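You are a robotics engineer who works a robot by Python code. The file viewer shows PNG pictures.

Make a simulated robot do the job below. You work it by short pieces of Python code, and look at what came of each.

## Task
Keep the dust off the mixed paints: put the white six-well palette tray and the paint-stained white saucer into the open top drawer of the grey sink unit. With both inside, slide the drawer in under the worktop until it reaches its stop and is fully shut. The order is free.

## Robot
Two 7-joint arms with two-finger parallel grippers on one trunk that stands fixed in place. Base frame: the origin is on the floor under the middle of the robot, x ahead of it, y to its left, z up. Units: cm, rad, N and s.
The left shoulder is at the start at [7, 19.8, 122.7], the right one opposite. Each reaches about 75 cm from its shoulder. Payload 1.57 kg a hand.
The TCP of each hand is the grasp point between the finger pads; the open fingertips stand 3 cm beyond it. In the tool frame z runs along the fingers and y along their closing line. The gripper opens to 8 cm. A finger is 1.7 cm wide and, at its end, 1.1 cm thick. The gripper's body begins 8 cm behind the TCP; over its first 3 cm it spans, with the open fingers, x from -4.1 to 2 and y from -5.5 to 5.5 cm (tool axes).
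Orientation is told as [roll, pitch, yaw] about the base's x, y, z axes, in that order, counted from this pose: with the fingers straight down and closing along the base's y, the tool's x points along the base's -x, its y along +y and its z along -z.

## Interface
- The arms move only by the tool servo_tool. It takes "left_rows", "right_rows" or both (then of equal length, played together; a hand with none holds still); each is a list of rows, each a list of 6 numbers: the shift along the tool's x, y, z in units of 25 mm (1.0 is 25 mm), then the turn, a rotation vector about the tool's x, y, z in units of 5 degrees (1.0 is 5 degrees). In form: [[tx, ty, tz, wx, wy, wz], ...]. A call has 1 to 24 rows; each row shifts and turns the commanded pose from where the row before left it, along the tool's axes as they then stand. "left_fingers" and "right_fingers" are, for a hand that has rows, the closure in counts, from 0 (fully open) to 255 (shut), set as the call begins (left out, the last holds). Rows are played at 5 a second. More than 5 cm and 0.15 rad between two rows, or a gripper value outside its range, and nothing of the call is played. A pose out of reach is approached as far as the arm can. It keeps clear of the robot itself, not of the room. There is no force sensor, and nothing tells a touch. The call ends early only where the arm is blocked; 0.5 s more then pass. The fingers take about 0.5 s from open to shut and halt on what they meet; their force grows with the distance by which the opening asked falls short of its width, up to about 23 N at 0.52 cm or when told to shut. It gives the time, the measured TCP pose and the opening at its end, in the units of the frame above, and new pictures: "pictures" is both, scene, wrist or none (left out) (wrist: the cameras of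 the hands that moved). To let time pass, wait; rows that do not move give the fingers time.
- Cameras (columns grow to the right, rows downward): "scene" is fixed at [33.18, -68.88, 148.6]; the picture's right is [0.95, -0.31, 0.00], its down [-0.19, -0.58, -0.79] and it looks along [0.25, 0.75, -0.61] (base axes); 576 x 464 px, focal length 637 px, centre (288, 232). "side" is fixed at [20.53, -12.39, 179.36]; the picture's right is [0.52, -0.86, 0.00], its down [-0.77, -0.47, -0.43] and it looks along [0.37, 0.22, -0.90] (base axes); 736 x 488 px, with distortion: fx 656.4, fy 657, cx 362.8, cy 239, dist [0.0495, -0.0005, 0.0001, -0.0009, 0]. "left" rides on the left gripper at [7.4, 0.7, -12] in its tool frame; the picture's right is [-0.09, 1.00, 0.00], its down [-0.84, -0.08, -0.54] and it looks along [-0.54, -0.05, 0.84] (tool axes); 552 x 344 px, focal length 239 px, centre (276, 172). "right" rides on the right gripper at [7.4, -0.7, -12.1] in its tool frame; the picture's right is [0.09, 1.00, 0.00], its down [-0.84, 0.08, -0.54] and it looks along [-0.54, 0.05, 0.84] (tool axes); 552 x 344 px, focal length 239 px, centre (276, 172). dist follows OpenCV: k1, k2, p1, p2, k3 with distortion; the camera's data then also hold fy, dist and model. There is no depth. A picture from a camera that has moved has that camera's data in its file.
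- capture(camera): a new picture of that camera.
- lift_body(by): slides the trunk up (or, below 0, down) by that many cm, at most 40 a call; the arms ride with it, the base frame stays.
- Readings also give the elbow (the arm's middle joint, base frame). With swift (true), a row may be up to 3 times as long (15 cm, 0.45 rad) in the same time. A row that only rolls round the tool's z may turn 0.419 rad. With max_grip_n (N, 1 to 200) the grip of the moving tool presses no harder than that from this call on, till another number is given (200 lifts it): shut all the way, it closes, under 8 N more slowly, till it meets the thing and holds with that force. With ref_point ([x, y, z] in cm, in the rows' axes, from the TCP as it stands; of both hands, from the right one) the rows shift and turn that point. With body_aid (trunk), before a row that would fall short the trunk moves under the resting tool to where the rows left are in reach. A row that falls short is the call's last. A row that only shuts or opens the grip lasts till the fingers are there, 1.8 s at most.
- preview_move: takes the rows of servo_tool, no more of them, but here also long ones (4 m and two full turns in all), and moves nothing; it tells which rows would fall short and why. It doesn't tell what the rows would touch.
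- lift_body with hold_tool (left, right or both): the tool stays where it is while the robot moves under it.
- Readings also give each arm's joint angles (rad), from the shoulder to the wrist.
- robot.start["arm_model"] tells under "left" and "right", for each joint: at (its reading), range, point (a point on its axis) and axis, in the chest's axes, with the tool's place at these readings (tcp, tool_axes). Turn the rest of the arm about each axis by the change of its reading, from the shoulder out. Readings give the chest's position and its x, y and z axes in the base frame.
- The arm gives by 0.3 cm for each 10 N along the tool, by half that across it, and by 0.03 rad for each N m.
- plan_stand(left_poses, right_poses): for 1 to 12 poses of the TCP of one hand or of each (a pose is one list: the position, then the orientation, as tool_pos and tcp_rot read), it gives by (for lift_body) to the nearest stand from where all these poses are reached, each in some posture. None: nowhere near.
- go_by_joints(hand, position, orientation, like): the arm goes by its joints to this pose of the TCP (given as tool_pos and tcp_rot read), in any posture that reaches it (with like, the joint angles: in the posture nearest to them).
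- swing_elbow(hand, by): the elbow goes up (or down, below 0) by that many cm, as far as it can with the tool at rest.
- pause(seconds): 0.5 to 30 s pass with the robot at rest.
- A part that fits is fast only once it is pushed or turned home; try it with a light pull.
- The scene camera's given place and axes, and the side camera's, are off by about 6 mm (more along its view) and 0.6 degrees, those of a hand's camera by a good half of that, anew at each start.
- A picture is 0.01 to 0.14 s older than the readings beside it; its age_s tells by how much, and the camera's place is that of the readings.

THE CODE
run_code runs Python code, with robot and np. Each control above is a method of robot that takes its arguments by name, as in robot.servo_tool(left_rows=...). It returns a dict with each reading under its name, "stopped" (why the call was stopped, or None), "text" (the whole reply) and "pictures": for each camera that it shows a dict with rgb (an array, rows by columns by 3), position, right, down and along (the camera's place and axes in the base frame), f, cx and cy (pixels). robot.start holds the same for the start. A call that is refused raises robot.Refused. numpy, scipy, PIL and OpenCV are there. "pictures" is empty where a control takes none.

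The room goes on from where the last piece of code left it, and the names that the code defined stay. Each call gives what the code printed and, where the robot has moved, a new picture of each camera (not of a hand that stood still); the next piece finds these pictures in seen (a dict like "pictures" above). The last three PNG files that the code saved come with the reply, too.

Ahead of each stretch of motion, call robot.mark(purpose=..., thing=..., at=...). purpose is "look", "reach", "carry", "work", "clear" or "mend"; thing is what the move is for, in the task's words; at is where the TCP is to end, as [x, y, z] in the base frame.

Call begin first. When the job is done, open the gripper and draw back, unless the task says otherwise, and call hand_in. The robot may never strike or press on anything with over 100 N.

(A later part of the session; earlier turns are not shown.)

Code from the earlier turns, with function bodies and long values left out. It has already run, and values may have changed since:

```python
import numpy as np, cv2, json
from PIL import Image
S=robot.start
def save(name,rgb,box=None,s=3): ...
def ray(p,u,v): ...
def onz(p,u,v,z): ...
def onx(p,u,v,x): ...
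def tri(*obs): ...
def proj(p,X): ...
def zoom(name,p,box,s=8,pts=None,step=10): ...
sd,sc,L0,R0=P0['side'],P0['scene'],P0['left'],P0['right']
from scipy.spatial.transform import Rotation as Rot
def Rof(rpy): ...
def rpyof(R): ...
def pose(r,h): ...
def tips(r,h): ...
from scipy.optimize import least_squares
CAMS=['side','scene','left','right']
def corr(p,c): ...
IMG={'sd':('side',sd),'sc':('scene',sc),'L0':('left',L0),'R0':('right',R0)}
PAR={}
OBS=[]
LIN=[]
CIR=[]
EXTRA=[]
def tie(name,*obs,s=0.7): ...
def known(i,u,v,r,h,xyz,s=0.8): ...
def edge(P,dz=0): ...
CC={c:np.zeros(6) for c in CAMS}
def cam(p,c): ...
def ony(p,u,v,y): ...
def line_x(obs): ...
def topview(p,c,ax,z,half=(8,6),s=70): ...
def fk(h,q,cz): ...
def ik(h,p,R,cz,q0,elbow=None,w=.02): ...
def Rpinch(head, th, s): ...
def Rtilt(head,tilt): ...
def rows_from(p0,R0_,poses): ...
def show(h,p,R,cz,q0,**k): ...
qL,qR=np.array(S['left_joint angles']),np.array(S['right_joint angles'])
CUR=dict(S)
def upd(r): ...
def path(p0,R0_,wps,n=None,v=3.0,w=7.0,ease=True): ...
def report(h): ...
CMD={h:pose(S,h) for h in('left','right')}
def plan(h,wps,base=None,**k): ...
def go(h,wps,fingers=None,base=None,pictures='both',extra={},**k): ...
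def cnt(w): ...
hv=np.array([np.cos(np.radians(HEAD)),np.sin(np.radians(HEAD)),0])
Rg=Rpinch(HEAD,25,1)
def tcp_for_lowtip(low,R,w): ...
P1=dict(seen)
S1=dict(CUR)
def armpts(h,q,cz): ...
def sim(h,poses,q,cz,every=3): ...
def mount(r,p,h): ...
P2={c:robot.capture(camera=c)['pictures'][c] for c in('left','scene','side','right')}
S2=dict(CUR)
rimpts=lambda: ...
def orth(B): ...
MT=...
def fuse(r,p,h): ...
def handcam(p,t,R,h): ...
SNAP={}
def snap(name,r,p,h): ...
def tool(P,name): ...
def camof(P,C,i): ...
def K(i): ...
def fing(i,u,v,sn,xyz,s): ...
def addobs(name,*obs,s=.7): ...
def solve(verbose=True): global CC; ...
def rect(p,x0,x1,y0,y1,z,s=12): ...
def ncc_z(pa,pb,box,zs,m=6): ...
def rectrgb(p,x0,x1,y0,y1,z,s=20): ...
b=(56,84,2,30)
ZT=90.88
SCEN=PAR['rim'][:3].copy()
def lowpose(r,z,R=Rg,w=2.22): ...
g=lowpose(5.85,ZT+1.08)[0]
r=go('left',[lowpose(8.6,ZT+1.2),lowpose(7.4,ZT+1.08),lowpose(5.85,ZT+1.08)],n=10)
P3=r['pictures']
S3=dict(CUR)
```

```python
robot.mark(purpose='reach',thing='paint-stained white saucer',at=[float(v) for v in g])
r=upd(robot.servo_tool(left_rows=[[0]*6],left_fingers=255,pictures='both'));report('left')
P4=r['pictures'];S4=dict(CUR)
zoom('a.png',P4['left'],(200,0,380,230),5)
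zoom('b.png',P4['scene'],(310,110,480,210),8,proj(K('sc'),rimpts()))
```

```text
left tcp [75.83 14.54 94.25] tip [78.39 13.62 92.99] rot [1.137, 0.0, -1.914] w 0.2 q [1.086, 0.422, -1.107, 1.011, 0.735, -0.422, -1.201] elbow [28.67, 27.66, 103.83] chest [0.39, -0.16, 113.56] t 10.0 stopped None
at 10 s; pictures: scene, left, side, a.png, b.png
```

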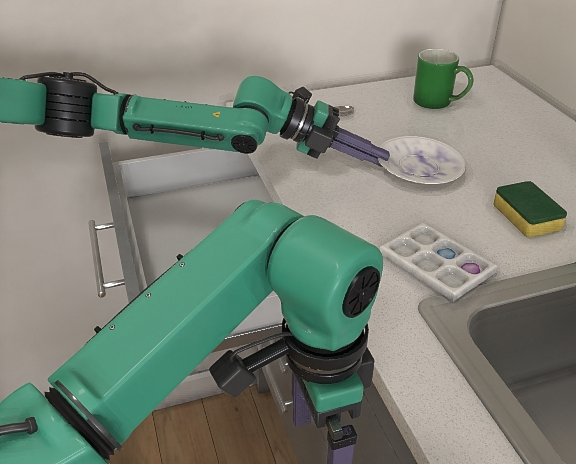

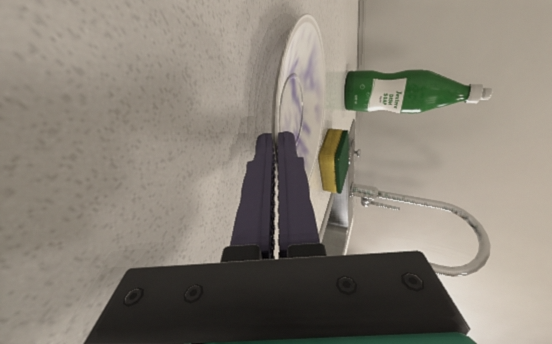

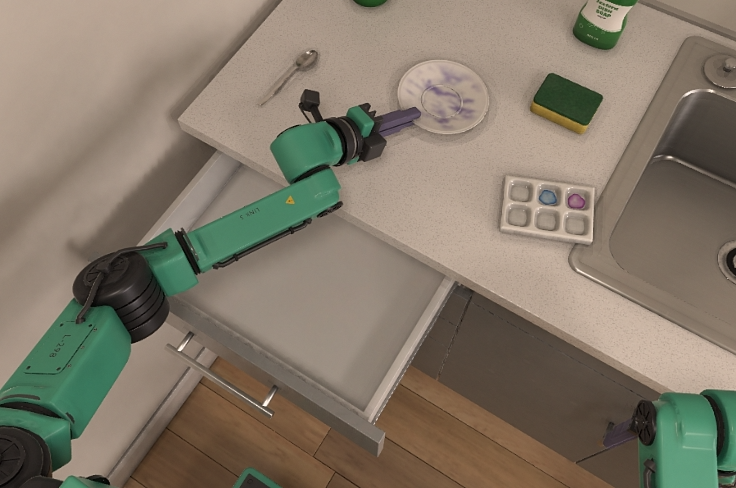

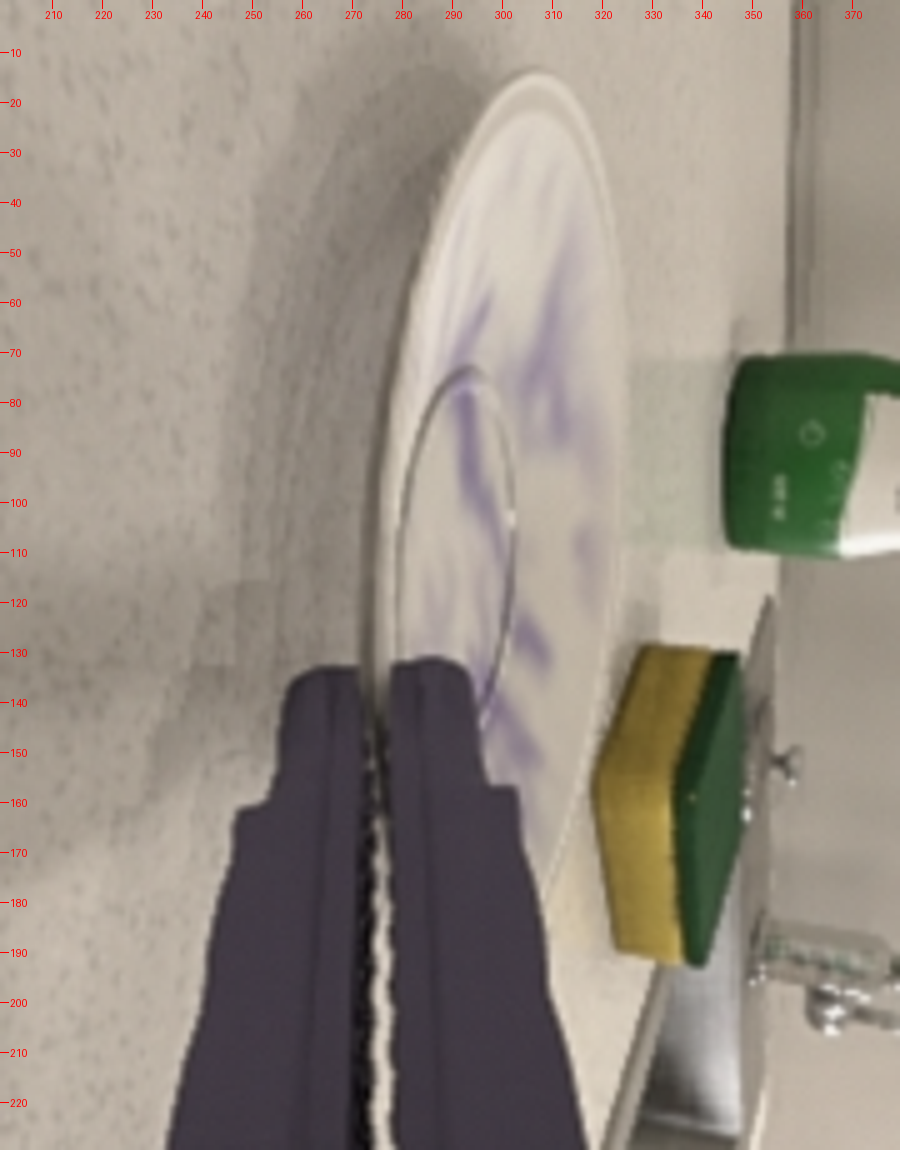

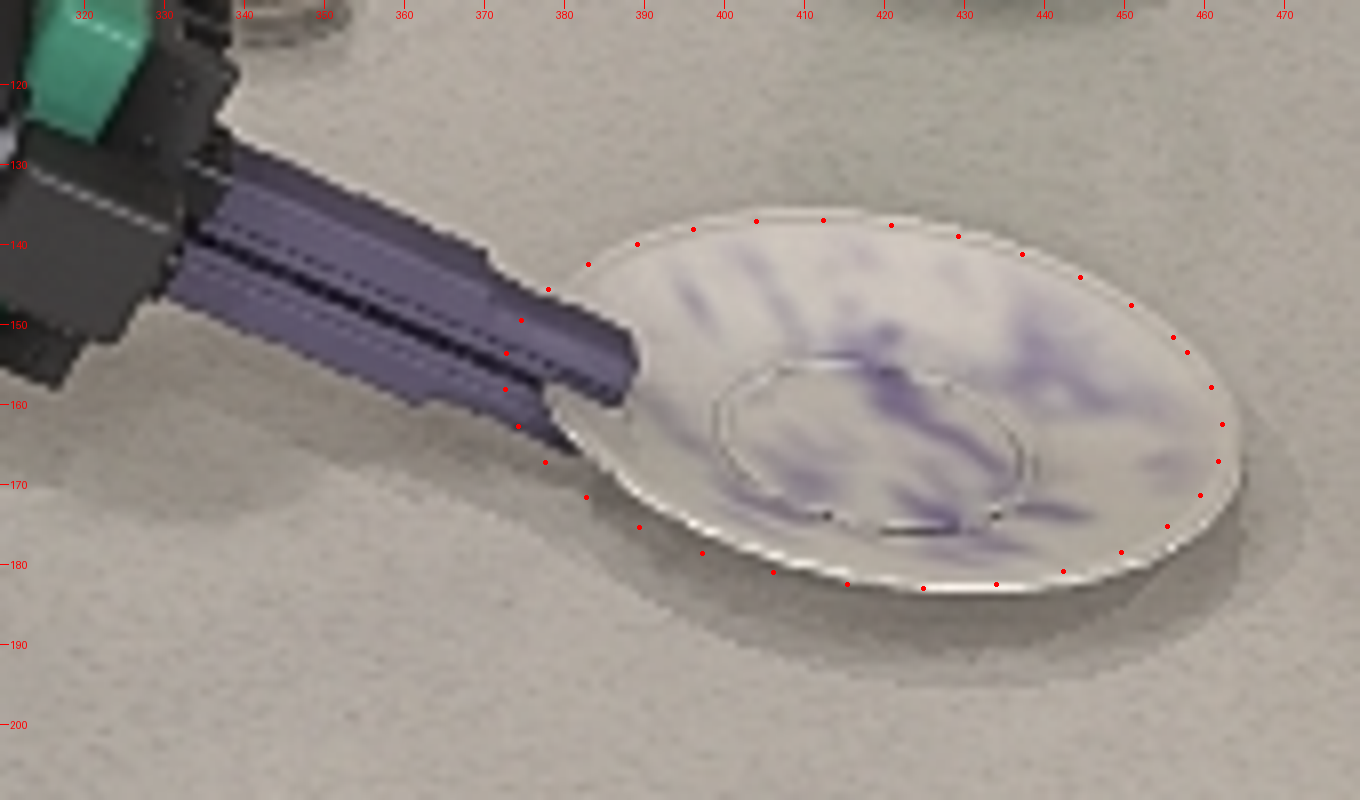

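```python
p,R=CMD['left']
e=p+np.array([-6,0,4.5]);Re=Rpinch(-28,24,1)
robot.mark(purpose='carry',thing='paint-stained white saucer',at=[float(v) for v in e])
r=go('left',[(p+[-.5,0,2],R),(e,Re)],n=9)
P5=r['pictures'];S5=dict(CUR);print(snap('L5',S5,P5['left'],'left'))
zoom('a.png',P5['left'],(200,0,380,230),5)
zoom('b.png',P5['scene'],(260,80,460,210),7)
zoom('c.png',P5['side'],(320,60,500,200),7)
```

```text
left tcp [69.55 14.6  98.78] tip [71.98 13.33 97.57] rot [1.154, -0.001, -2.052] w 0.22 q [1.025, 0.731, -1.07, 1.511, 0.834, -0.527, -1.21] elbow [25.05, 34.72, 104.21] chest [0.39, -0.14, 113.56] t 12.4 stopped None
 err [-0.16 -0.24  0.05] [-0.11 -0.08  0.43]
[69.62045314 14.68164337 98.69591112]
Traceback (most recent call last):
  File "code19", line 9, in <module>
    zoom('c.png',P5['side'],(320,60,500,200),7)
                 ~~^^^^^^^^
KeyError: 'side'
at 12 s; pictures: scene, left, side, a.png, b.png
```

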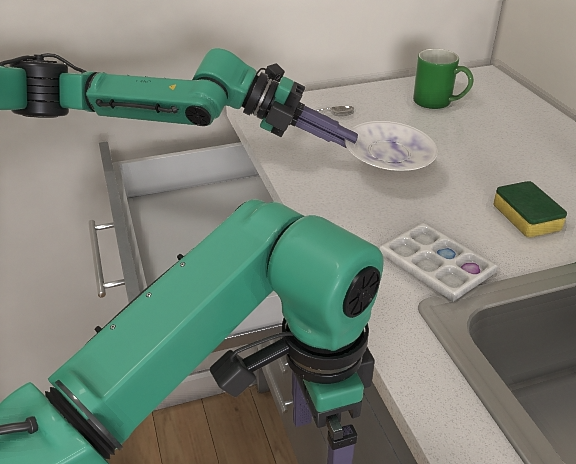

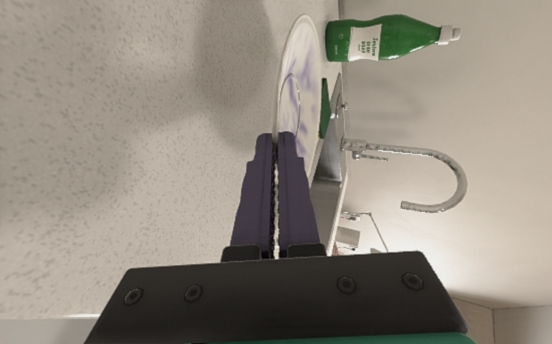

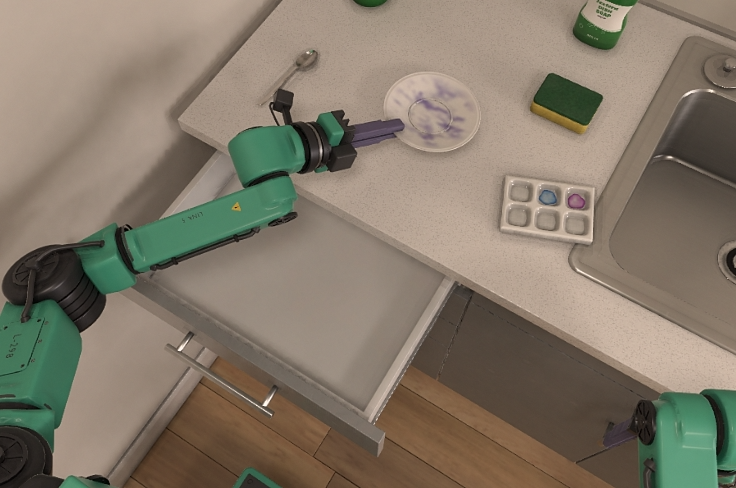

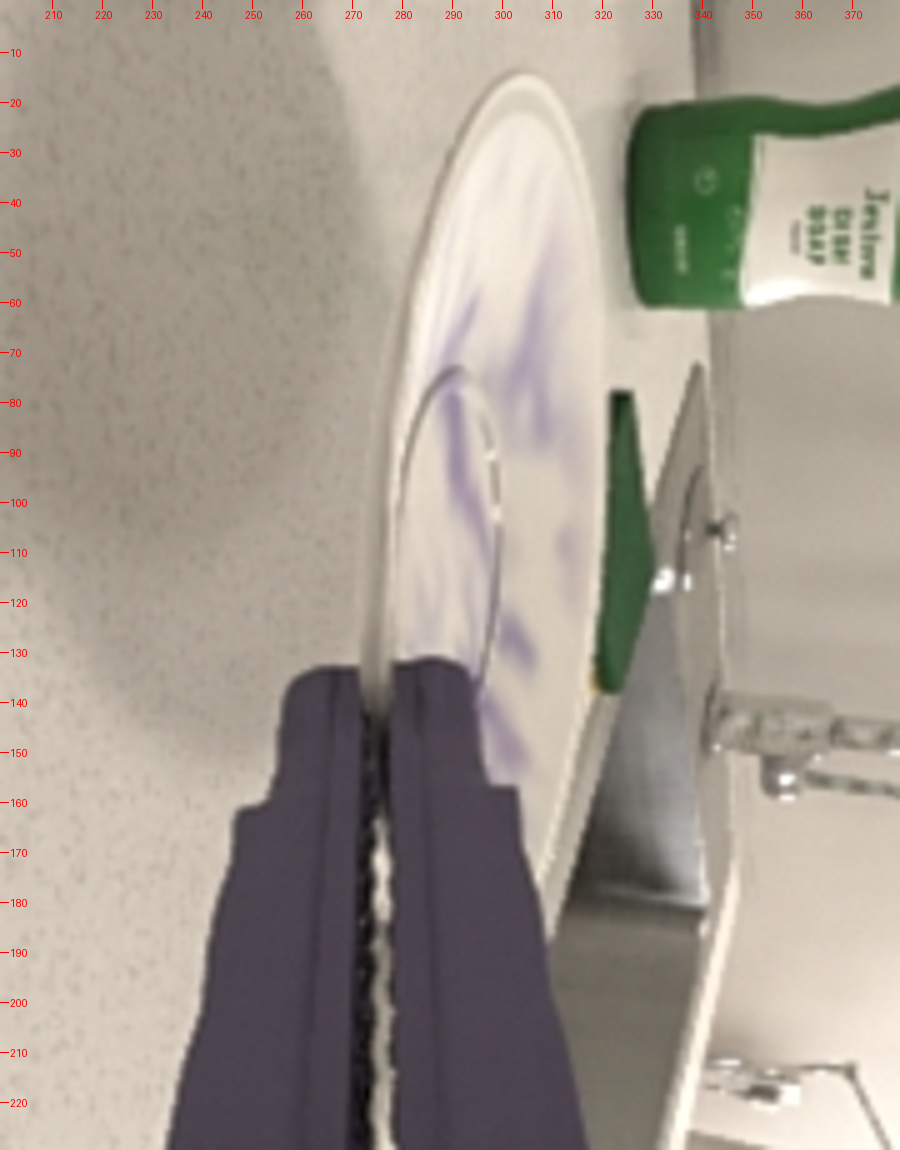

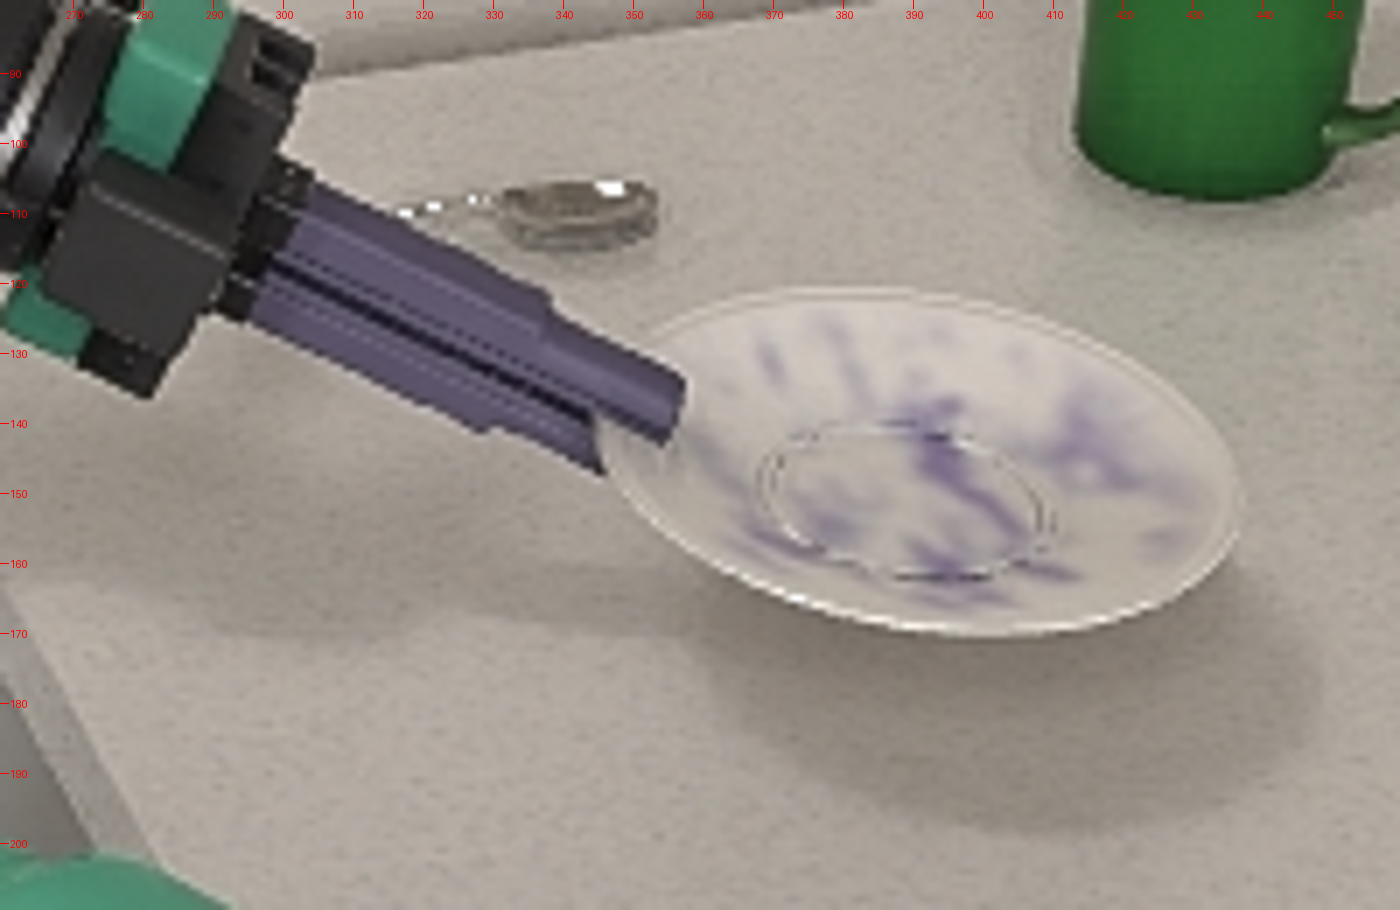

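```python
P5=dict(seen)
zoom('a.png',P5['side'],(360,55,500,165),8)
zoom('b.png',P5['scene'],(85,130,300,310),6)
zoom('c.png',P5['side'],(190,130,480,430),4,step=20)
```

```text
at 12 s; pictures: a.png, b.png, c.png
```

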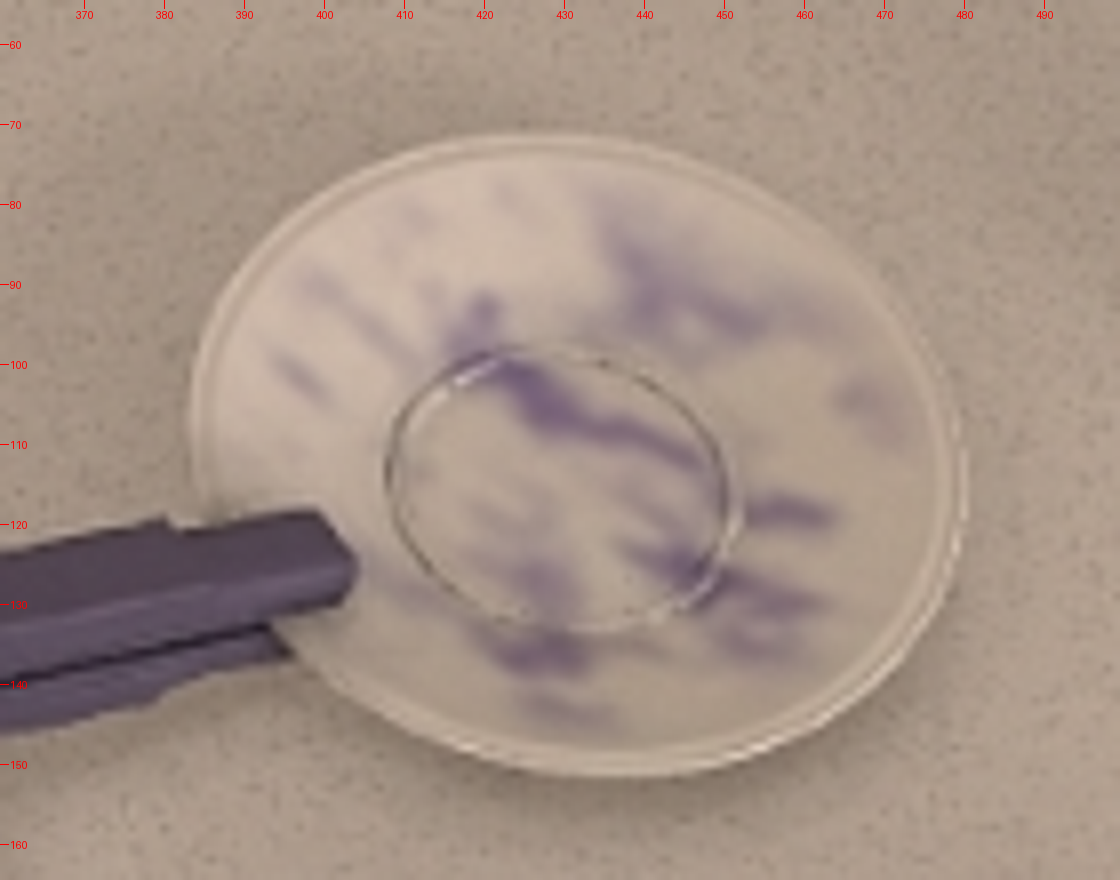

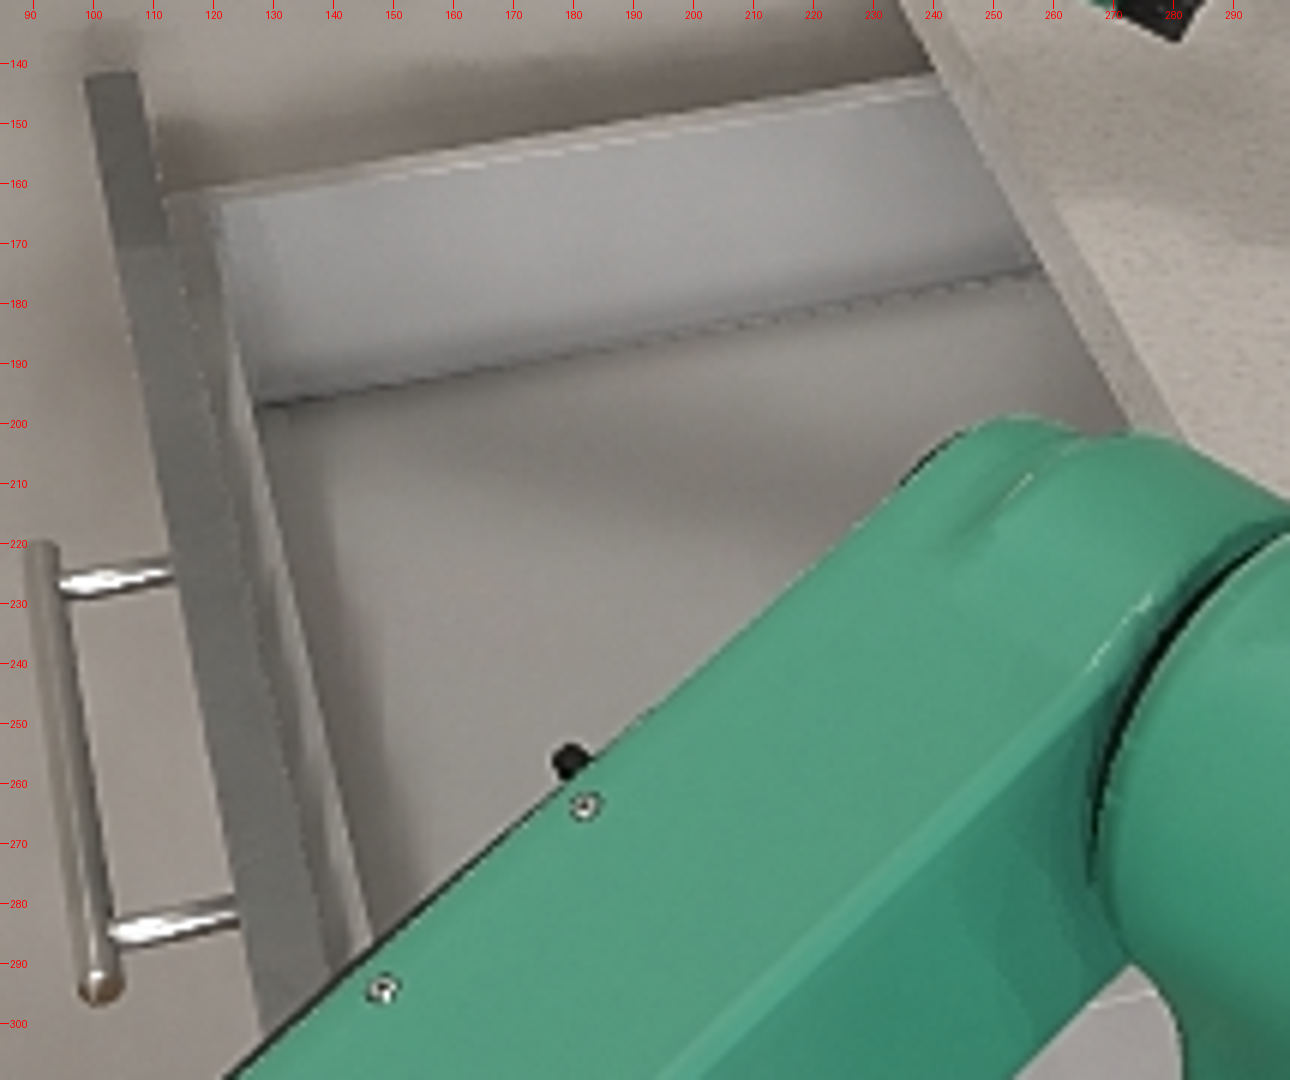

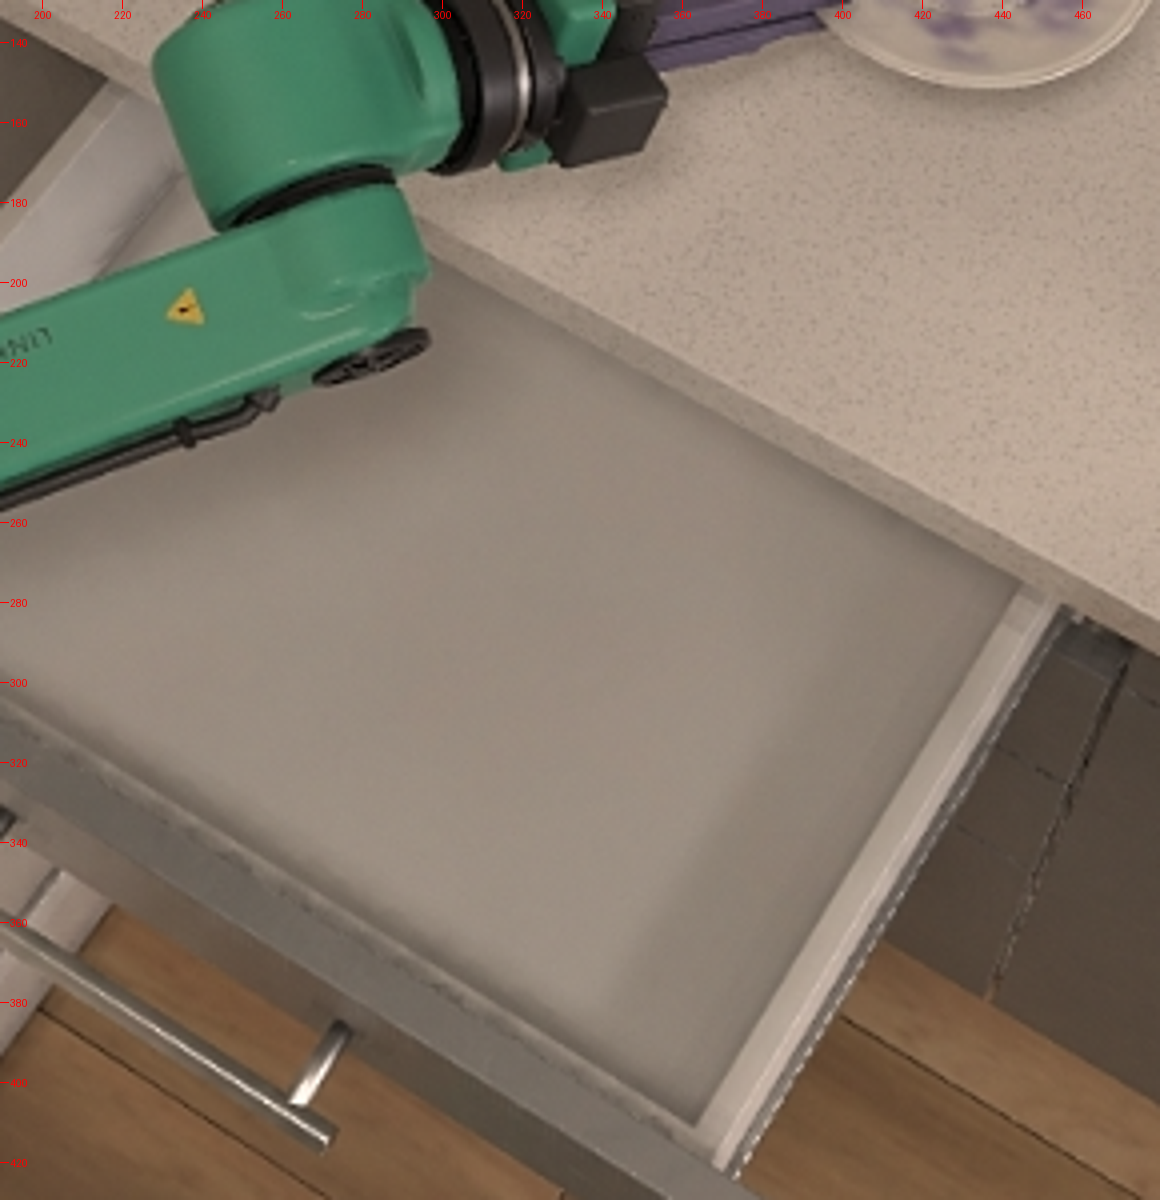

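```python
SD,SC,LL=K('sd'),K('sc'),K('L0')
print('left floor edge',line_x([(SD,151,276),(SD,195,222.5),(SD,240,165.5),(LL,297,55),(LL,302,200),(SC,130,197.3),(SC,190,186.5),(SC,256,174.7)]))
print('left floor edge sd+sc',line_x([(SD,151,276),(SD,195,222.5),(SD,240,165.5),(SC,130,197.3),(SC,190,186.5),(SC,256,174.7)]))
print('left wall top inner',line_x([(SD,129,264),(SD,153,235),(SD,220,154),(LL,304,52),(LL,310.5,205),(SC,122,163),(SC,240,144)]))
print('right floor edge',line_x([(LL,23,83),(LL,116,229),(SD,363,411),(SD,406,340),(SD,445,274.5)]), 'wall top inner',onz(SD,406,340,84.5),onz(SC,155,316,84.5),onz(LL,1,137,84.5))
print('handle',tri((SD,272,415),(SC,101.3,293.3)),tri((SD,165,345.5),(SC,91.3,221.5)),tri((SD,263.5,406),(SC,103,285)))
def fitcirc(obs,c0,n0,r=7.477):
    t=np.linspace(0,2*np.pi,1440)
    def pts(x):
        n=np.array([x[3],x[4],1]);n/=np.linalg.norm(n);a=np.cross(n,[0,1,0]);a/=np.linalg.norm(a);b=np.cross(n,a)
        return x[:3]+r*(np.outer(np.cos(t),a)+np.outer(np.sin(t),b)),n
    def f(x):
        X,n=pts(x);o=[]
        for p,uv in obs:
            q=proj(p,X)
            for w in uv:
                k=np.argmin(((q-w)**2).sum(1));d=q[(k+1)%1439]-q[k-1];d/=np.linalg.norm(d);e=np.array(w)-q[k];o.append(d[0]*e[1]-d[1]*e[0])
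        return o
    o=least_squares(f,np.r_[c0,n0]);return o.x[:3],pts(o.x)[1],np.sqrt(np.mean(o.fun**2))
c,n,rms=fitcirc([(SD,[(383.3,106),(390,86),(405,75),(427,71),(455,77),(473,93),(480.5,115),(474,135),(459,147),(436,151.3),(410,144.7)]),
 (SC,[(354,126.5),(365,122),(381,120.3),(405,123.5),(425,133.5),(436.7,150),(430,162.5),(415,169),(400,170.3),(373,165.7),(355,156),(345,143)]),
 (K('L5'),[(304,13.3),(288,30),(315,27),(320.7,80),(319,130),(312,172)])],[77,11,98],[.08,-.04])
t5,R5=SNAP['L5'];print(c,n,rms,np.degrees(np.arccos(n[2])))
SAU_c,SAU_n=R5.T@(c-t5),R5.T@n;print(SAU_c,SAU_n)
def saucer(p,R):
    c=p+R@SAU_c;n=R@SAU_n;s=np.sqrt(1-n[2]**2)
    return c,np.degrees(np.arcsin(s)),c[2]-2.07*n[2]-3.4*s
print(saucer(t5,R5))
```

```text
left floor edge (array([40.13, 76.9 ]), array([ 0.06, -0.02,  0.13,  0.09, -0.19, -0.09, -0.03,  0.03]))
left floor edge sd+sc (array([40.25, 76.79]), array([ 0.  , -0.07,  0.07, -0.06,  0.  ,  0.06]))
left wall top inner (array([40.65, 84.46]), array([-0.09, -0.06, -0.01, -0.12,  0.22,  0.03,  0.04]))
right floor edge (array([-1.83, 77.28]), array([ 0.08, -0.08,  0.01, -0.04,  0.02])) wall top inner [47.84515202 -2.59129421 84.5       ] [35.81797343 -2.53473186 84.5       ] [42.5146078  -2.20361505 84.5       ]
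handle (array([28.82,  8.99, 80.68]), [0.01, 0.01]) (array([28.89, 29.22, 80.29]), [0.01, 0.01]) (array([29.25, 10.8 , 80.72]), [0.03, 0.03])
[77.20986968 10.65721617 97.66428942] [ 0.05562133 -0.03811093  0.99772432] 0.6285139958589291 3.866119979619561
[-0.04925631  2.54102159  8.27044642] [-0.00904303  0.93912466 -0.34345757]
(array([77.20986968, 10.65721617, 97.66428942]), np.float64(3.8661199796197665), np.float64(95.36975394375389))
at 12 s; pictures: none, as the robot has not moved
```

```python
ZF=76.9
def spose(c,head,th):
    R=Rpinch(head,th,1);return (np.array(c,float)-R@SAU_c,R)
wps=[spose((62,9,97.8),-48,23),spose((50,8.3,96.3),-65,24),spose((48.6,8.2,90),-68,25.5),spose((48.5,8.2,82.4),-68,27)]
rows,ps=plan('left',wps,n=24)
print(np.abs(np.array(rows))[:,:3].max(),[np.linalg.norm(r[:3]).round(2)*2.5 for r in rows])
for p,R in ps[8::2]: 
    c,tl,lowz=saucer(p,R);print(c.round(1),round(tl,1),round(lowz,1),'cam',(p+R@[7.4,0,-12]).round(1))
q=sim('left',ps,np.array(CUR['left_joint angles']),113.6,4)
print(robot.preview_move(left_rows=rows)['text'])
```

```text
0.8364779456948378 [np.float64(0.3), np.float64(0.675), np.float64(1.075), np.float64(1.4749999999999999), np.float64(1.825), np.float64(1.875), np.float64(1.875), np.float64(1.875), np.float64(1.875), np.float64(1.975), np.float64(2.25), np.float64(2.3000000000000003), np.float64(2.05), np.float64(1.5), np.float64(0.875), np.float64(1.6500000000000001), np.float64(2.25), np.float64(2.125), np.float64(1.875), np.float64(1.825), np.float64(1.4749999999999999), np.float64(1.075), np.float64(0.675), np.float64(0.3)]
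[62.7  9.1 97.8] 3.0 95.6 cam [ 54.8  28.5 103.4]
[57.8  8.7 97.6] 3.3 95.3 cam [ 52.   28.9 103.3]
[52.7  8.5 97. ] 3.6 94.7 cam [ 49.2  29.2 102.8]
[49.8  8.3 96. ] 4.1 93.7 cam [ 48.4  29.2 102. ]
[48.8  8.2 92. ] 5.0 89.6 cam [48.2 29.  98.3]
[48.6  8.2 87.9] 5.9 85.5 cam [48.2 28.9 94.5]
[48.5  8.2 84.5] 6.5 82.1 cam [48.2 28.9 91.3]
[48.5  8.2 82.7] 6.9 80.2 cam [48.2 28.8 89.6]
0 [ 1.04  0.74 -1.08  1.5   0.89 -0.52 -1.26] 0.0 {'elbow': [25.1, 34.7, 104.6], 'j5': [33.9, 31.2, 104.2], 'fore_end': [49.3, 19.5, 105.7], 'wrist': [52.6, 24.0, 107.3], 'cam': [63.3, 26.6, 103.6]}
4 [ 0.99  0.94 -1.09  1.74  1.09 -0.47 -1.39] 0.0 {'elbow': [21.7, 38.5, 105.7], 'j5': [30.4, 34.6, 105.3], 'fore_end': [45.2, 22.0, 106.2], 'wrist': [48.8, 26.3, 107.1], 'cam': [59.8, 27.5, 103.5]}
8 [ 0.94  1.21 -1.05  1.99  1.57 -0.43 -1.81] 0.0 {'elbow': [16.8, 42.3, 108.3], 'j5': [25.5, 38.2, 107.8], 'fore_end': [40.0, 25.4, 108.2], 'wrist': [43.7, 29.6, 106.9], 'cam': [54.8, 28.5, 103.4]}
12 [ 0.82  1.46 -0.91  2.14  2.2  -0.54 -2.4 ] 0.0 {'elbow': [11.9, 44.3, 111.5], 'j5': [20.8, 41.0, 110.9], 'fore_end': [36.2, 29.2, 110.3], 'wrist': [38.7, 32.6, 106.5], 'cam': [49.2, 29.2, 102.8]}
16 [ 0.74  1.44 -0.93  2.06  2.38 -0.64 -2.72] 0.0 {'elbow': [11.9, 44.2, 110.8], 'j5': [20.9, 41.5, 109.2], 'fore_end': [36.9, 30.7, 106.9], 'wrist': [38.2, 33.7, 102.1], 'cam': [48.2, 29.0, 98.3]}
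20 [ 0.64  1.32 -0.99  1.92  2.36 -0.62 -2.89] 0.0 {'elbow': [13.3, 43.4, 107.8], 'j5': [22.1, 40.9, 104.9], 'fore_end': [37.9, 30.7, 100.3], 'wrist': [38.3, 33.6, 95.3], 'cam': [48.2, 28.9, 91.3]}
23 [ 0.62  1.28 -1.01  1.87  2.35 -0.61 -2.93] 0.0 {'elbow': [13.7, 43.0, 106.8], 'j5': [22.4, 40.6, 103.5], 'fore_end': [38.2, 30.7, 98.4], 'wrist': [38.4, 33.5, 93.4], 'cam': [48.2, 28.8, 89.3]}
every row is in reach
at 12 s; pictures: scene, side
```

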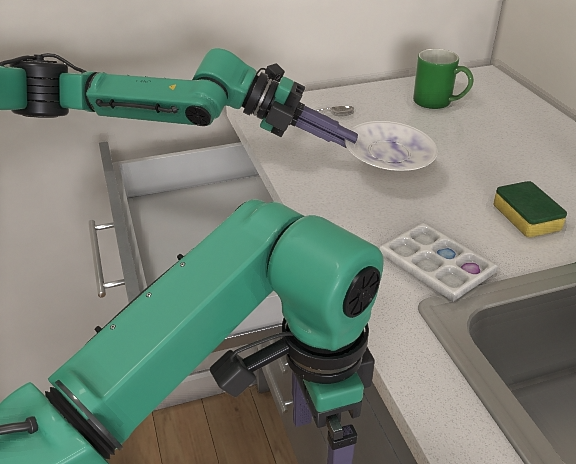

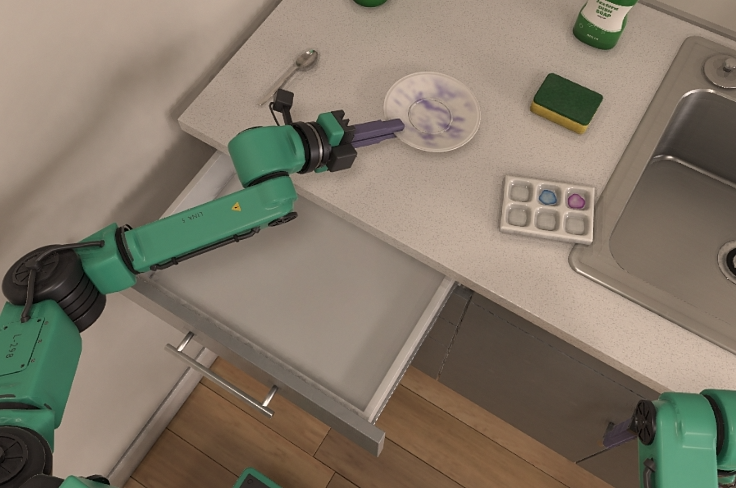

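```python
def boxes(dx=0):
    return {'front':([32.6+dx,-6.8,73.4],[34.4+dx,44.6,87.7]),'fwall':([34.3+dx,-3.8,76],[35.6+dx,41.6,84.6]),'lwall':([34.3+dx,40.1,76],[80,41.6,84.6]),'rwall':([34.3+dx,-3.8,76],[80,-2.2,84.6]),
     'floor':([34.3+dx,-3.8,75],[80,41.6,76.9]),'top':([58.5,-100,87.9],[120,47,90.9]),'wall':([-50,49.6,0],[130,60,250]),'cab':([61,-100,0],[120,45,76]),'handle':([28.3+dx,9,79.9],[32.7+dx,29.2,81.1])}
def bdist(X,b):
    lo,hi=np.array(b[0]),np.array(b[1]);d=np.maximum(lo-X,X-hi);return np.linalg.norm(np.maximum(d,0),axis=1)+np.minimum(d.max(1),0)
def cyl(a,b,r,n=4):
    d=(b-a)/np.linalg.norm(b-a);u=np.cross(d,[.3,.5,.8]);u/=np.linalg.norm(u);v=np.cross(d,u);t=np.arange(0,6.28,.3927)
    return np.concatenate([a+(b-a)*s+r*(np.outer(np.cos(t),u)+np.outer(np.sin(t),v)) for s in np.linspace(0,1,n)])
def parts(h,q,cz,w=0.3):
    p,R,pts,axs=fk(h,q,cz);a=armpts(h,q,cz);s=(a['fore_end']-a['wrist']);s/=np.linalg.norm(s)
    T=lambda L:p+np.array(L,float)@R.T
    return {'elbow':np.r_[cyl(pts[3]-axs[3]*4.5,pts[3]+axs[3]*4.5,4.3),cyl(pts[2],pts[3],4.5)],'fore':np.r_[cyl(pts[3],a['j5'],4.2),cyl(a['j5'],a['fore_end'],3.5,10),cyl(a['fore_end']-s*3,a['fore_end']+s*3.3,3.3)],
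      'wrist':np.r_[cyl(a['wrist']+s*2.5,a['wrist']-s*4.3,3.6),cyl(a['wrist'],p-12*R[:,2],3.9)],
      'body':T([[x,y,z] for x in(-4.1,0,2) for y in((-5.5,0,5.5) if x>-4 else(-2,2)) for z in(-8,-12)]),'cam':T([[7.8+x,y,-12.7+z] for x in(-2,2) for y in(-2,2) for z in(-2,2)]),
      'fing':T([[x,sg*(w/2+t),z] for x in(-.85,.85) for sg in(-1,1) for t,z in((0,3),(1.1,3),(1.5,.8),(1.8,-4),(1.8,-8),(0,-3))])}
def clear(h,q,cz,dx=0,w=.3,skip=()):
    o=[]
    for n,X in parts(h,q,cz,w).items():
        m=min((bdist(X,b).min(),k) for k,b in boxes(dx).items() if k not in skip);o.append(f'{n}-{m[1]} {m[0]:.1f}')
    return ', '.join(o)
q0=np.array(CUR['left_joint angles'])
print('now',clear('left',q0,113.6),'| start',clear('left',qL,122.6))
for head,th in[(-72,27),(-76,27),(-76,31),(-80,29)]:
    p,R=spose((49,6.8,79.4),head,th)
    for ez in(106,102,98):
        qq,e=ik('left',p,R,113.6,q,elbow=np.array([16,40,ez]),w=.002);a=armpts('left',qq,113.6)
        print(head,th,qq.round(2),round(e,2),a['elbow'].round(1),a['wrist'].round(1),clear('left',qq,113.6))
```

```text
now elbow-wall 9.4, fore-wall 11.2, wrist-top 9.5, body-top 6.4, cam-top 10.7, fing-top 5.9 | start elbow-wall 1.4, fore-wall 3.0, wrist-wall 7.3, body-wall 7.3, cam-wall 10.8, fing-wall 10.8
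-72 27 [ 0.62  1.12 -1.    1.7   2.31 -0.72 -3.  ] 0.0 [ 15.7  41.3 104. ] [40.6 32.7 90.4] elbow-wall 3.2, fore-wall 4.3, wrist-fwall 2.2, body-floor 2.7, cam-top 5.4, fing-floor 1.5
-72 27 [ 0.46  1.08 -0.81  1.72  2.19 -0.76 -2.94] 0.0 [ 14.8  40.9 102.4] [40.6 32.7 90.4] elbow-wall 3.3, fore-wall 4.6, wrist-fwall 2.3, body-floor 2.7, cam-top 5.4, fing-floor 1.5
-72 27 [ 0.25  0.98 -0.53  1.74  1.99 -0.87 -2.84] 0.0 [13.2 39.6 99.6] [40.6 32.7 90.4] elbow-wall 4.0, fore-front 4.7, wrist-fwall 2.6, body-floor 2.7, cam-top 5.4, fing-floor 1.5
-76 27 [ 0.56  1.04 -0.87  1.61  2.23 -0.87 -3.  ] 0.0 [ 16.2  40.2 102.4] [42.5 33.2 90.4] elbow-wall 3.9, fore-wall 5.3, wrist-fwall 3.9, body-floor 2.7, cam-top 4.1, fing-floor 1.5
-76 27 [ 0.52  1.03 -0.82  1.62  2.2  -0.88 -2.99] 0.0 [ 16.   40.1 102. ] [42.5 33.2 90.4] elbow-wall 3.9, fore-wall 5.4, wrist-fwall 3.9, body-floor 2.7, cam-top 4.1, fing-floor 1.5
-76 27 [ 0.34  0.93 -0.56  1.64  2.02 -0.98 -2.91] 0.0 [14.7 38.9 99.2] [42.5 33.2 90.4] elbow-wall 4.7, fore-front 4.9, wrist-lwall 3.9, body-floor 2.7, cam-top 4.1, fing-floor 1.5
-76 31 [ 0.79  1.11 -1.15  1.67  2.26 -0.78 -2.94] 0.0 [ 17.4  41.  105.1] [42.7 32.4 92.3] elbow-wall 3.6, fore-wall 4.5, wrist-front 5.0, body-floor 4.0, cam-top 3.9, fing-floor 2.0
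-76 31 [ 0.5   1.04 -0.78  1.7   2.06 -0.88 -2.84] 0.0 [ 15.7  40.3 102. ] [42.7 32.4 92.3] elbow-wall 3.7, fore-wall 5.3, wrist-fwall 5.4, body-floor 4.0, cam-top 3.9, fing-floor 2.0
-76 31 [ 0.33  0.93 -0.53  1.71  1.89 -0.99 -2.78] 0.0 [14.5 38.9 99.2] [42.7 32.4 92.3] elbow-wall 4.7, fore-front 6.0, wrist-front 5.5, body-floor 4.0, cam-top 3.9, fing-floor 2.0
-80 29 [ 0.66  1.01 -0.93  1.55  2.21 -0.96 -3.  ] 0.0 [ 17.7  39.6 102.6] [44.4 33.2 91.4] elbow-wall 4.4, fore-wall 5.8, wrist-lwall 4.9, body-floor 3.4, cam-top 2.7, fing-floor 1.7
-80 29 [ 0.58  0.98 -0.82  1.56  2.14 -0.99 -2.97] 0.0 [ 17.2  39.3 101.6] [44.4 33.2 91.4] elbow-wall 4.6, fore-wall 6.1, wrist-lwall 4.8, body-floor 3.4, cam-top 2.7, fing-floor 1.7
-80 29 [ 0.42  0.89 -0.58  1.57  1.97 -1.09 -2.91] 0.0 [16.1 38.1 99.1] [44.4 33.2 91.4] elbow-wall 5.5, fore-front 5.6, wrist-lwall 4.7, body-floor 3.4, cam-top 2.7, fing-floor 1.7
at 12 s; pictures: none, as the robot has not moved
```

```python
def check(h,ps,q,cz,every=2,dx=0,w=.3,skip=()):
    for k,(p,R) in enumerate(ps):
        q,e=ik(h,p,R,cz,q)
        if k%every==0 or k==len(ps)-1: print(k,q.round(2),round(e,2),armpts(h,q,cz)['elbow'].round(1),clear(h,q,cz,dx,w,skip))
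    return q
wps=[spose((63,5.5,97.8),-53,24),spose((50,5,96.3),-75,27),spose((49.2,6,90),-76,29),spose((49,6.8,82.6),-76,30)]
rows,ps=plan('left',wps,n=24)
for p,R in ps[8::2]: 
    c,tl,lowz=saucer(p,R);print(c.round(1),round(tl,1),round(lowz,1))
q=check('left',ps,q0,113.6)
print(robot.preview_move(left_rows=rows)['text'])
```

```text
[62.6  5.4 97.8] 4.0 95.5
[57.3  5.  97.5] 5.1 95.1
[52.2  4.9 96.9] 6.2 94.4
[49.8  5.1 95.8] 7.3 93.3
[49.3  5.8 91.7] 8.4 89.2
[49.1  6.3 87.8] 9.2 85.2
[49.   6.6 84.6] 9.7 82.0
[49.   6.8 82.9] 9.9 80.3
0 [ 1.04  0.74 -1.08  1.5   0.89 -0.52 -1.26] 0.0 [ 25.1  34.7 104.6] elbow-wall 9.3, fore-wall 11.1, wrist-top 9.2, body-top 6.1, cam-top 10.4, fing-top 5.5
2 [ 1.03  0.79 -1.09  1.58  0.98 -0.51 -1.32] 0.0 [ 24.3  35.8 104.9] elbow-wall 8.3, fore-wall 10.0, wrist-top 9.3, body-top 6.1, cam-top 10.4, fing-top 5.5
4 [ 1.03  0.9  -1.11  1.7   1.17 -0.49 -1.48] 0.0 [ 22.8  37.7 105.7] elbow-wall 6.6, fore-wall 8.2, wrist-top 9.9, body-top 6.2, cam-top 10.4, fing-top 5.6
6 [ 1.02  1.   -1.08  1.81  1.43 -0.51 -1.72] 0.0 [ 21.1  39.4 106.6] elbow-wall 5.0, fore-wall 6.5, wrist-top 10.7, body-top 6.7, cam-top 10.5, fing-top 5.6
8 [ 0.97  1.08 -1.    1.89  1.7  -0.57 -1.98] 0.0 [ 19.4  40.7 107.1] elbow-wall 3.7, fore-wall 5.2, wrist-top 11.8, body-top 7.9, cam-top 10.5, fing-top 5.6
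10 [ 0.91  1.18 -0.92  1.97  1.93 -0.66 -2.2 ] 0.0 [ 17.3  42.  107.9] elbow-wall 2.4, fore-wall 3.8, wrist-top 13.5, body-top 10.2, cam-top 10.7, fing-top 6.4
12 [ 0.86  1.26 -0.86  2.01  2.12 -0.77 -2.4 ] 0.0 [ 15.6  42.9 108.7] elbow-wall 1.6, fore-wall 2.9, wrist-wall 13.7, body-top 12.3, cam-top 11.0, fing-top 9.1
14 [ 0.84  1.25 -0.84  1.97  2.21 -0.89 -2.53] 0.0 [ 15.6  42.8 108.6] elbow-wall 1.6, fore-wall 2.8, wrist-wall 12.9, body-top 12.5, cam-top 10.4, fing-top 10.3
16 [ 0.78  1.24 -0.87  1.93  2.2  -0.87 -2.62] 0.0 [ 15.5  42.7 107.8] elbow-wall 1.8, fore-wall 3.0, wrist-front 11.6, body-front 10.4, cam-top 7.3, fing-top 9.8
18 [ 0.73  1.21 -0.9   1.87  2.19 -0.85 -2.71] 0.0 [ 15.6  42.3 106.7] elbow-wall 2.1, fore-wall 3.3, wrist-front 9.1, body-front 8.0, cam-top 4.9, fing-top 9.8
20 [ 0.69  1.17 -0.92  1.8   2.19 -0.84 -2.79] 0.0 [ 15.8  41.9 105.6] elbow-wall 2.5, fore-wall 3.7, wrist-front 7.3, body-front 6.6, cam-top 4.5, fing-floor 7.0
22 [ 0.66  1.14 -0.93  1.76  2.18 -0.84 -2.83] 0.0 [ 16.   41.6 104.9] elbow-wall 2.8, fore-wall 4.0, wrist-front 6.4, body-front 6.0, cam-top 4.1, fing-floor 5.3
23 [ 0.66  1.14 -0.93  1.76  2.18 -0.84 -2.84] 0.0 [ 16.   41.5 104.8] elbow-wall 2.9, fore-wall 4.1, wrist-front 6.2, body-fwall 5.9, cam-top 4.0, fing-floor 5.1
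every row is in reach
at 12 s; pictures: scene, side
```

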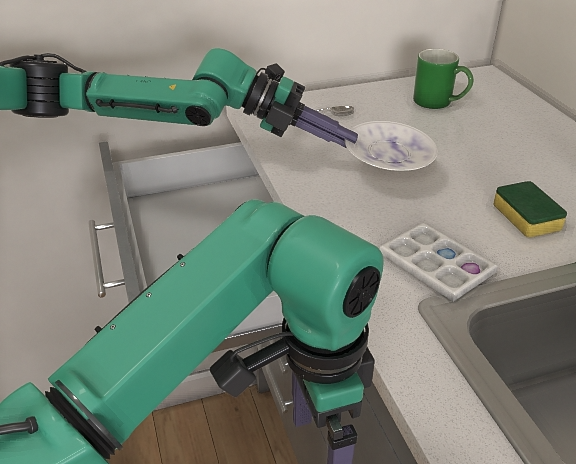

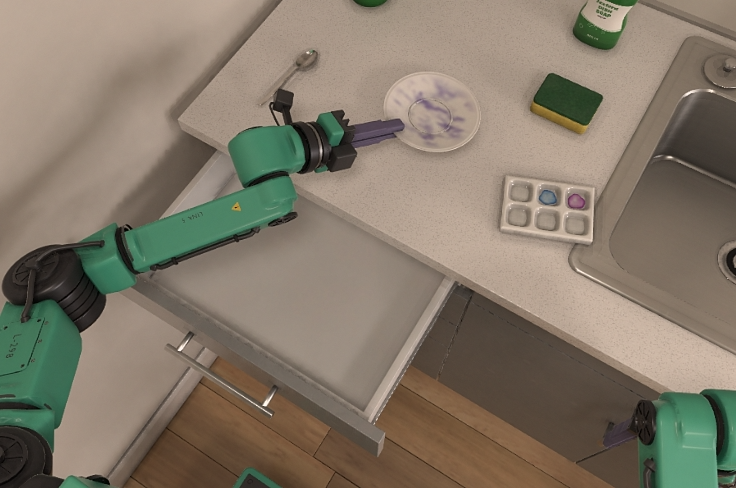

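```python
wps=[spose((63,5.5,97.8),-53,24),spose((49.6,5,96.3),-75,27),spose((48.8,6,90),-76,29),spose((48.7,6.8,82.4),-76,30)]
robot.mark(purpose='carry',thing='paint-stained white saucer',at=[float(v) for v in spose((48.7,6.8,79.5),-76,30)[0]])
r=go('left',wps,n=24)
P6=r['pictures'];S6=dict(CUR);print(snap('L6',S6,P6['left'],'left'));print(saucer(*SNAP['L6']))
print(clear('left',np.array(CUR['left_joint angles']),113.6))
```

```text
left tcp [46.91 14.78 84.19] tip [47.54 12.25 82.7 ] rot [1.052, 0.0, -2.898] w 0.22 q [0.702, 1.148, -0.993, 1.761, 2.213, -0.81, -2.864] elbow [16.08, 41.6, 105.27] chest [0.22, 0.06, 113.9] t 18.2 stopped None
 err [ 0.2  -0.21 -0.14] [-0.27 -0.07 -0.04]
[46.95086046 14.88045713 84.21405658]
(array([48.92643521,  6.67520776, 82.3086726 ]), np.float64(9.729170836842734), np.float64(79.69387415400278))
elbow-wall 2.8, fore-wall 4.0, wrist-front 5.9, body-fwall 5.7, cam-top 4.2, fing-floor 4.8
at 18 s; pictures: scene, left, side
```

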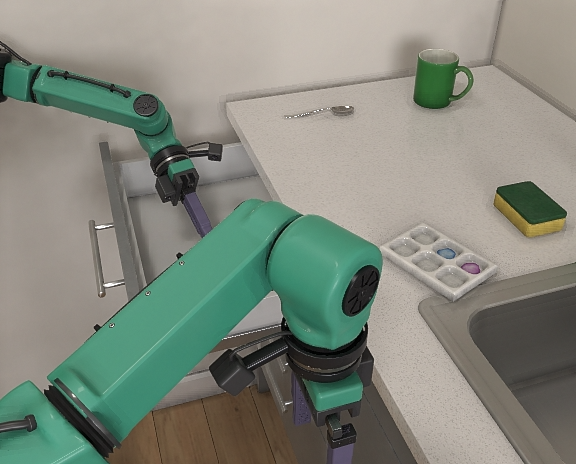

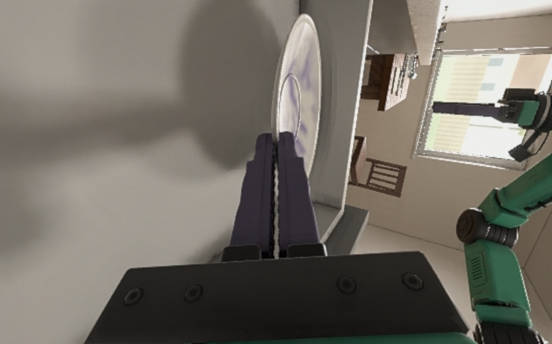

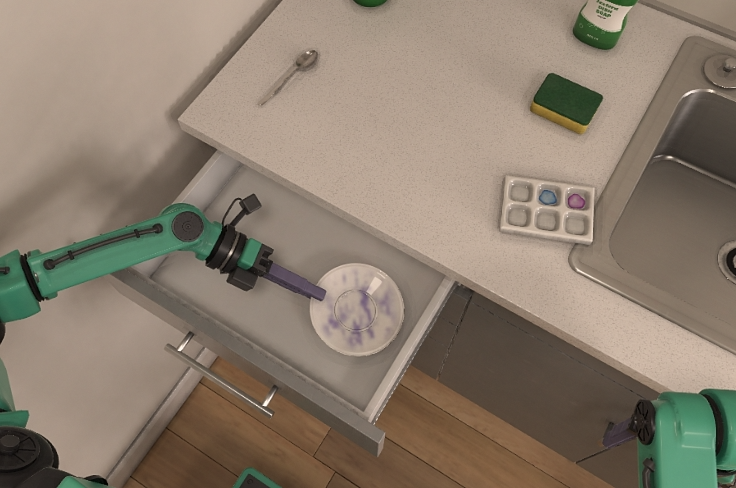

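```python
L6=K('L6')
fl=[[x,-2.1,76.9] for x in np.arange(35.6,60,1.5)]+[[35.5,y,76.9] for y in np.arange(-2,20,1.5)]+[[x,-2.4,84.5] for x in np.arange(35.6,60,1.5)]
zoom('a.png',P6['left'],(200,0,400,270),5,proj(L6,fl))
zoom('b.png',P5['left'],(200,0,400,270),5)
print(onz(L6,325,5,76.9))
```

```text
[ 61.52634923 -10.27215505  76.9       ]
at 18 s; pictures: a.png, b.png
```

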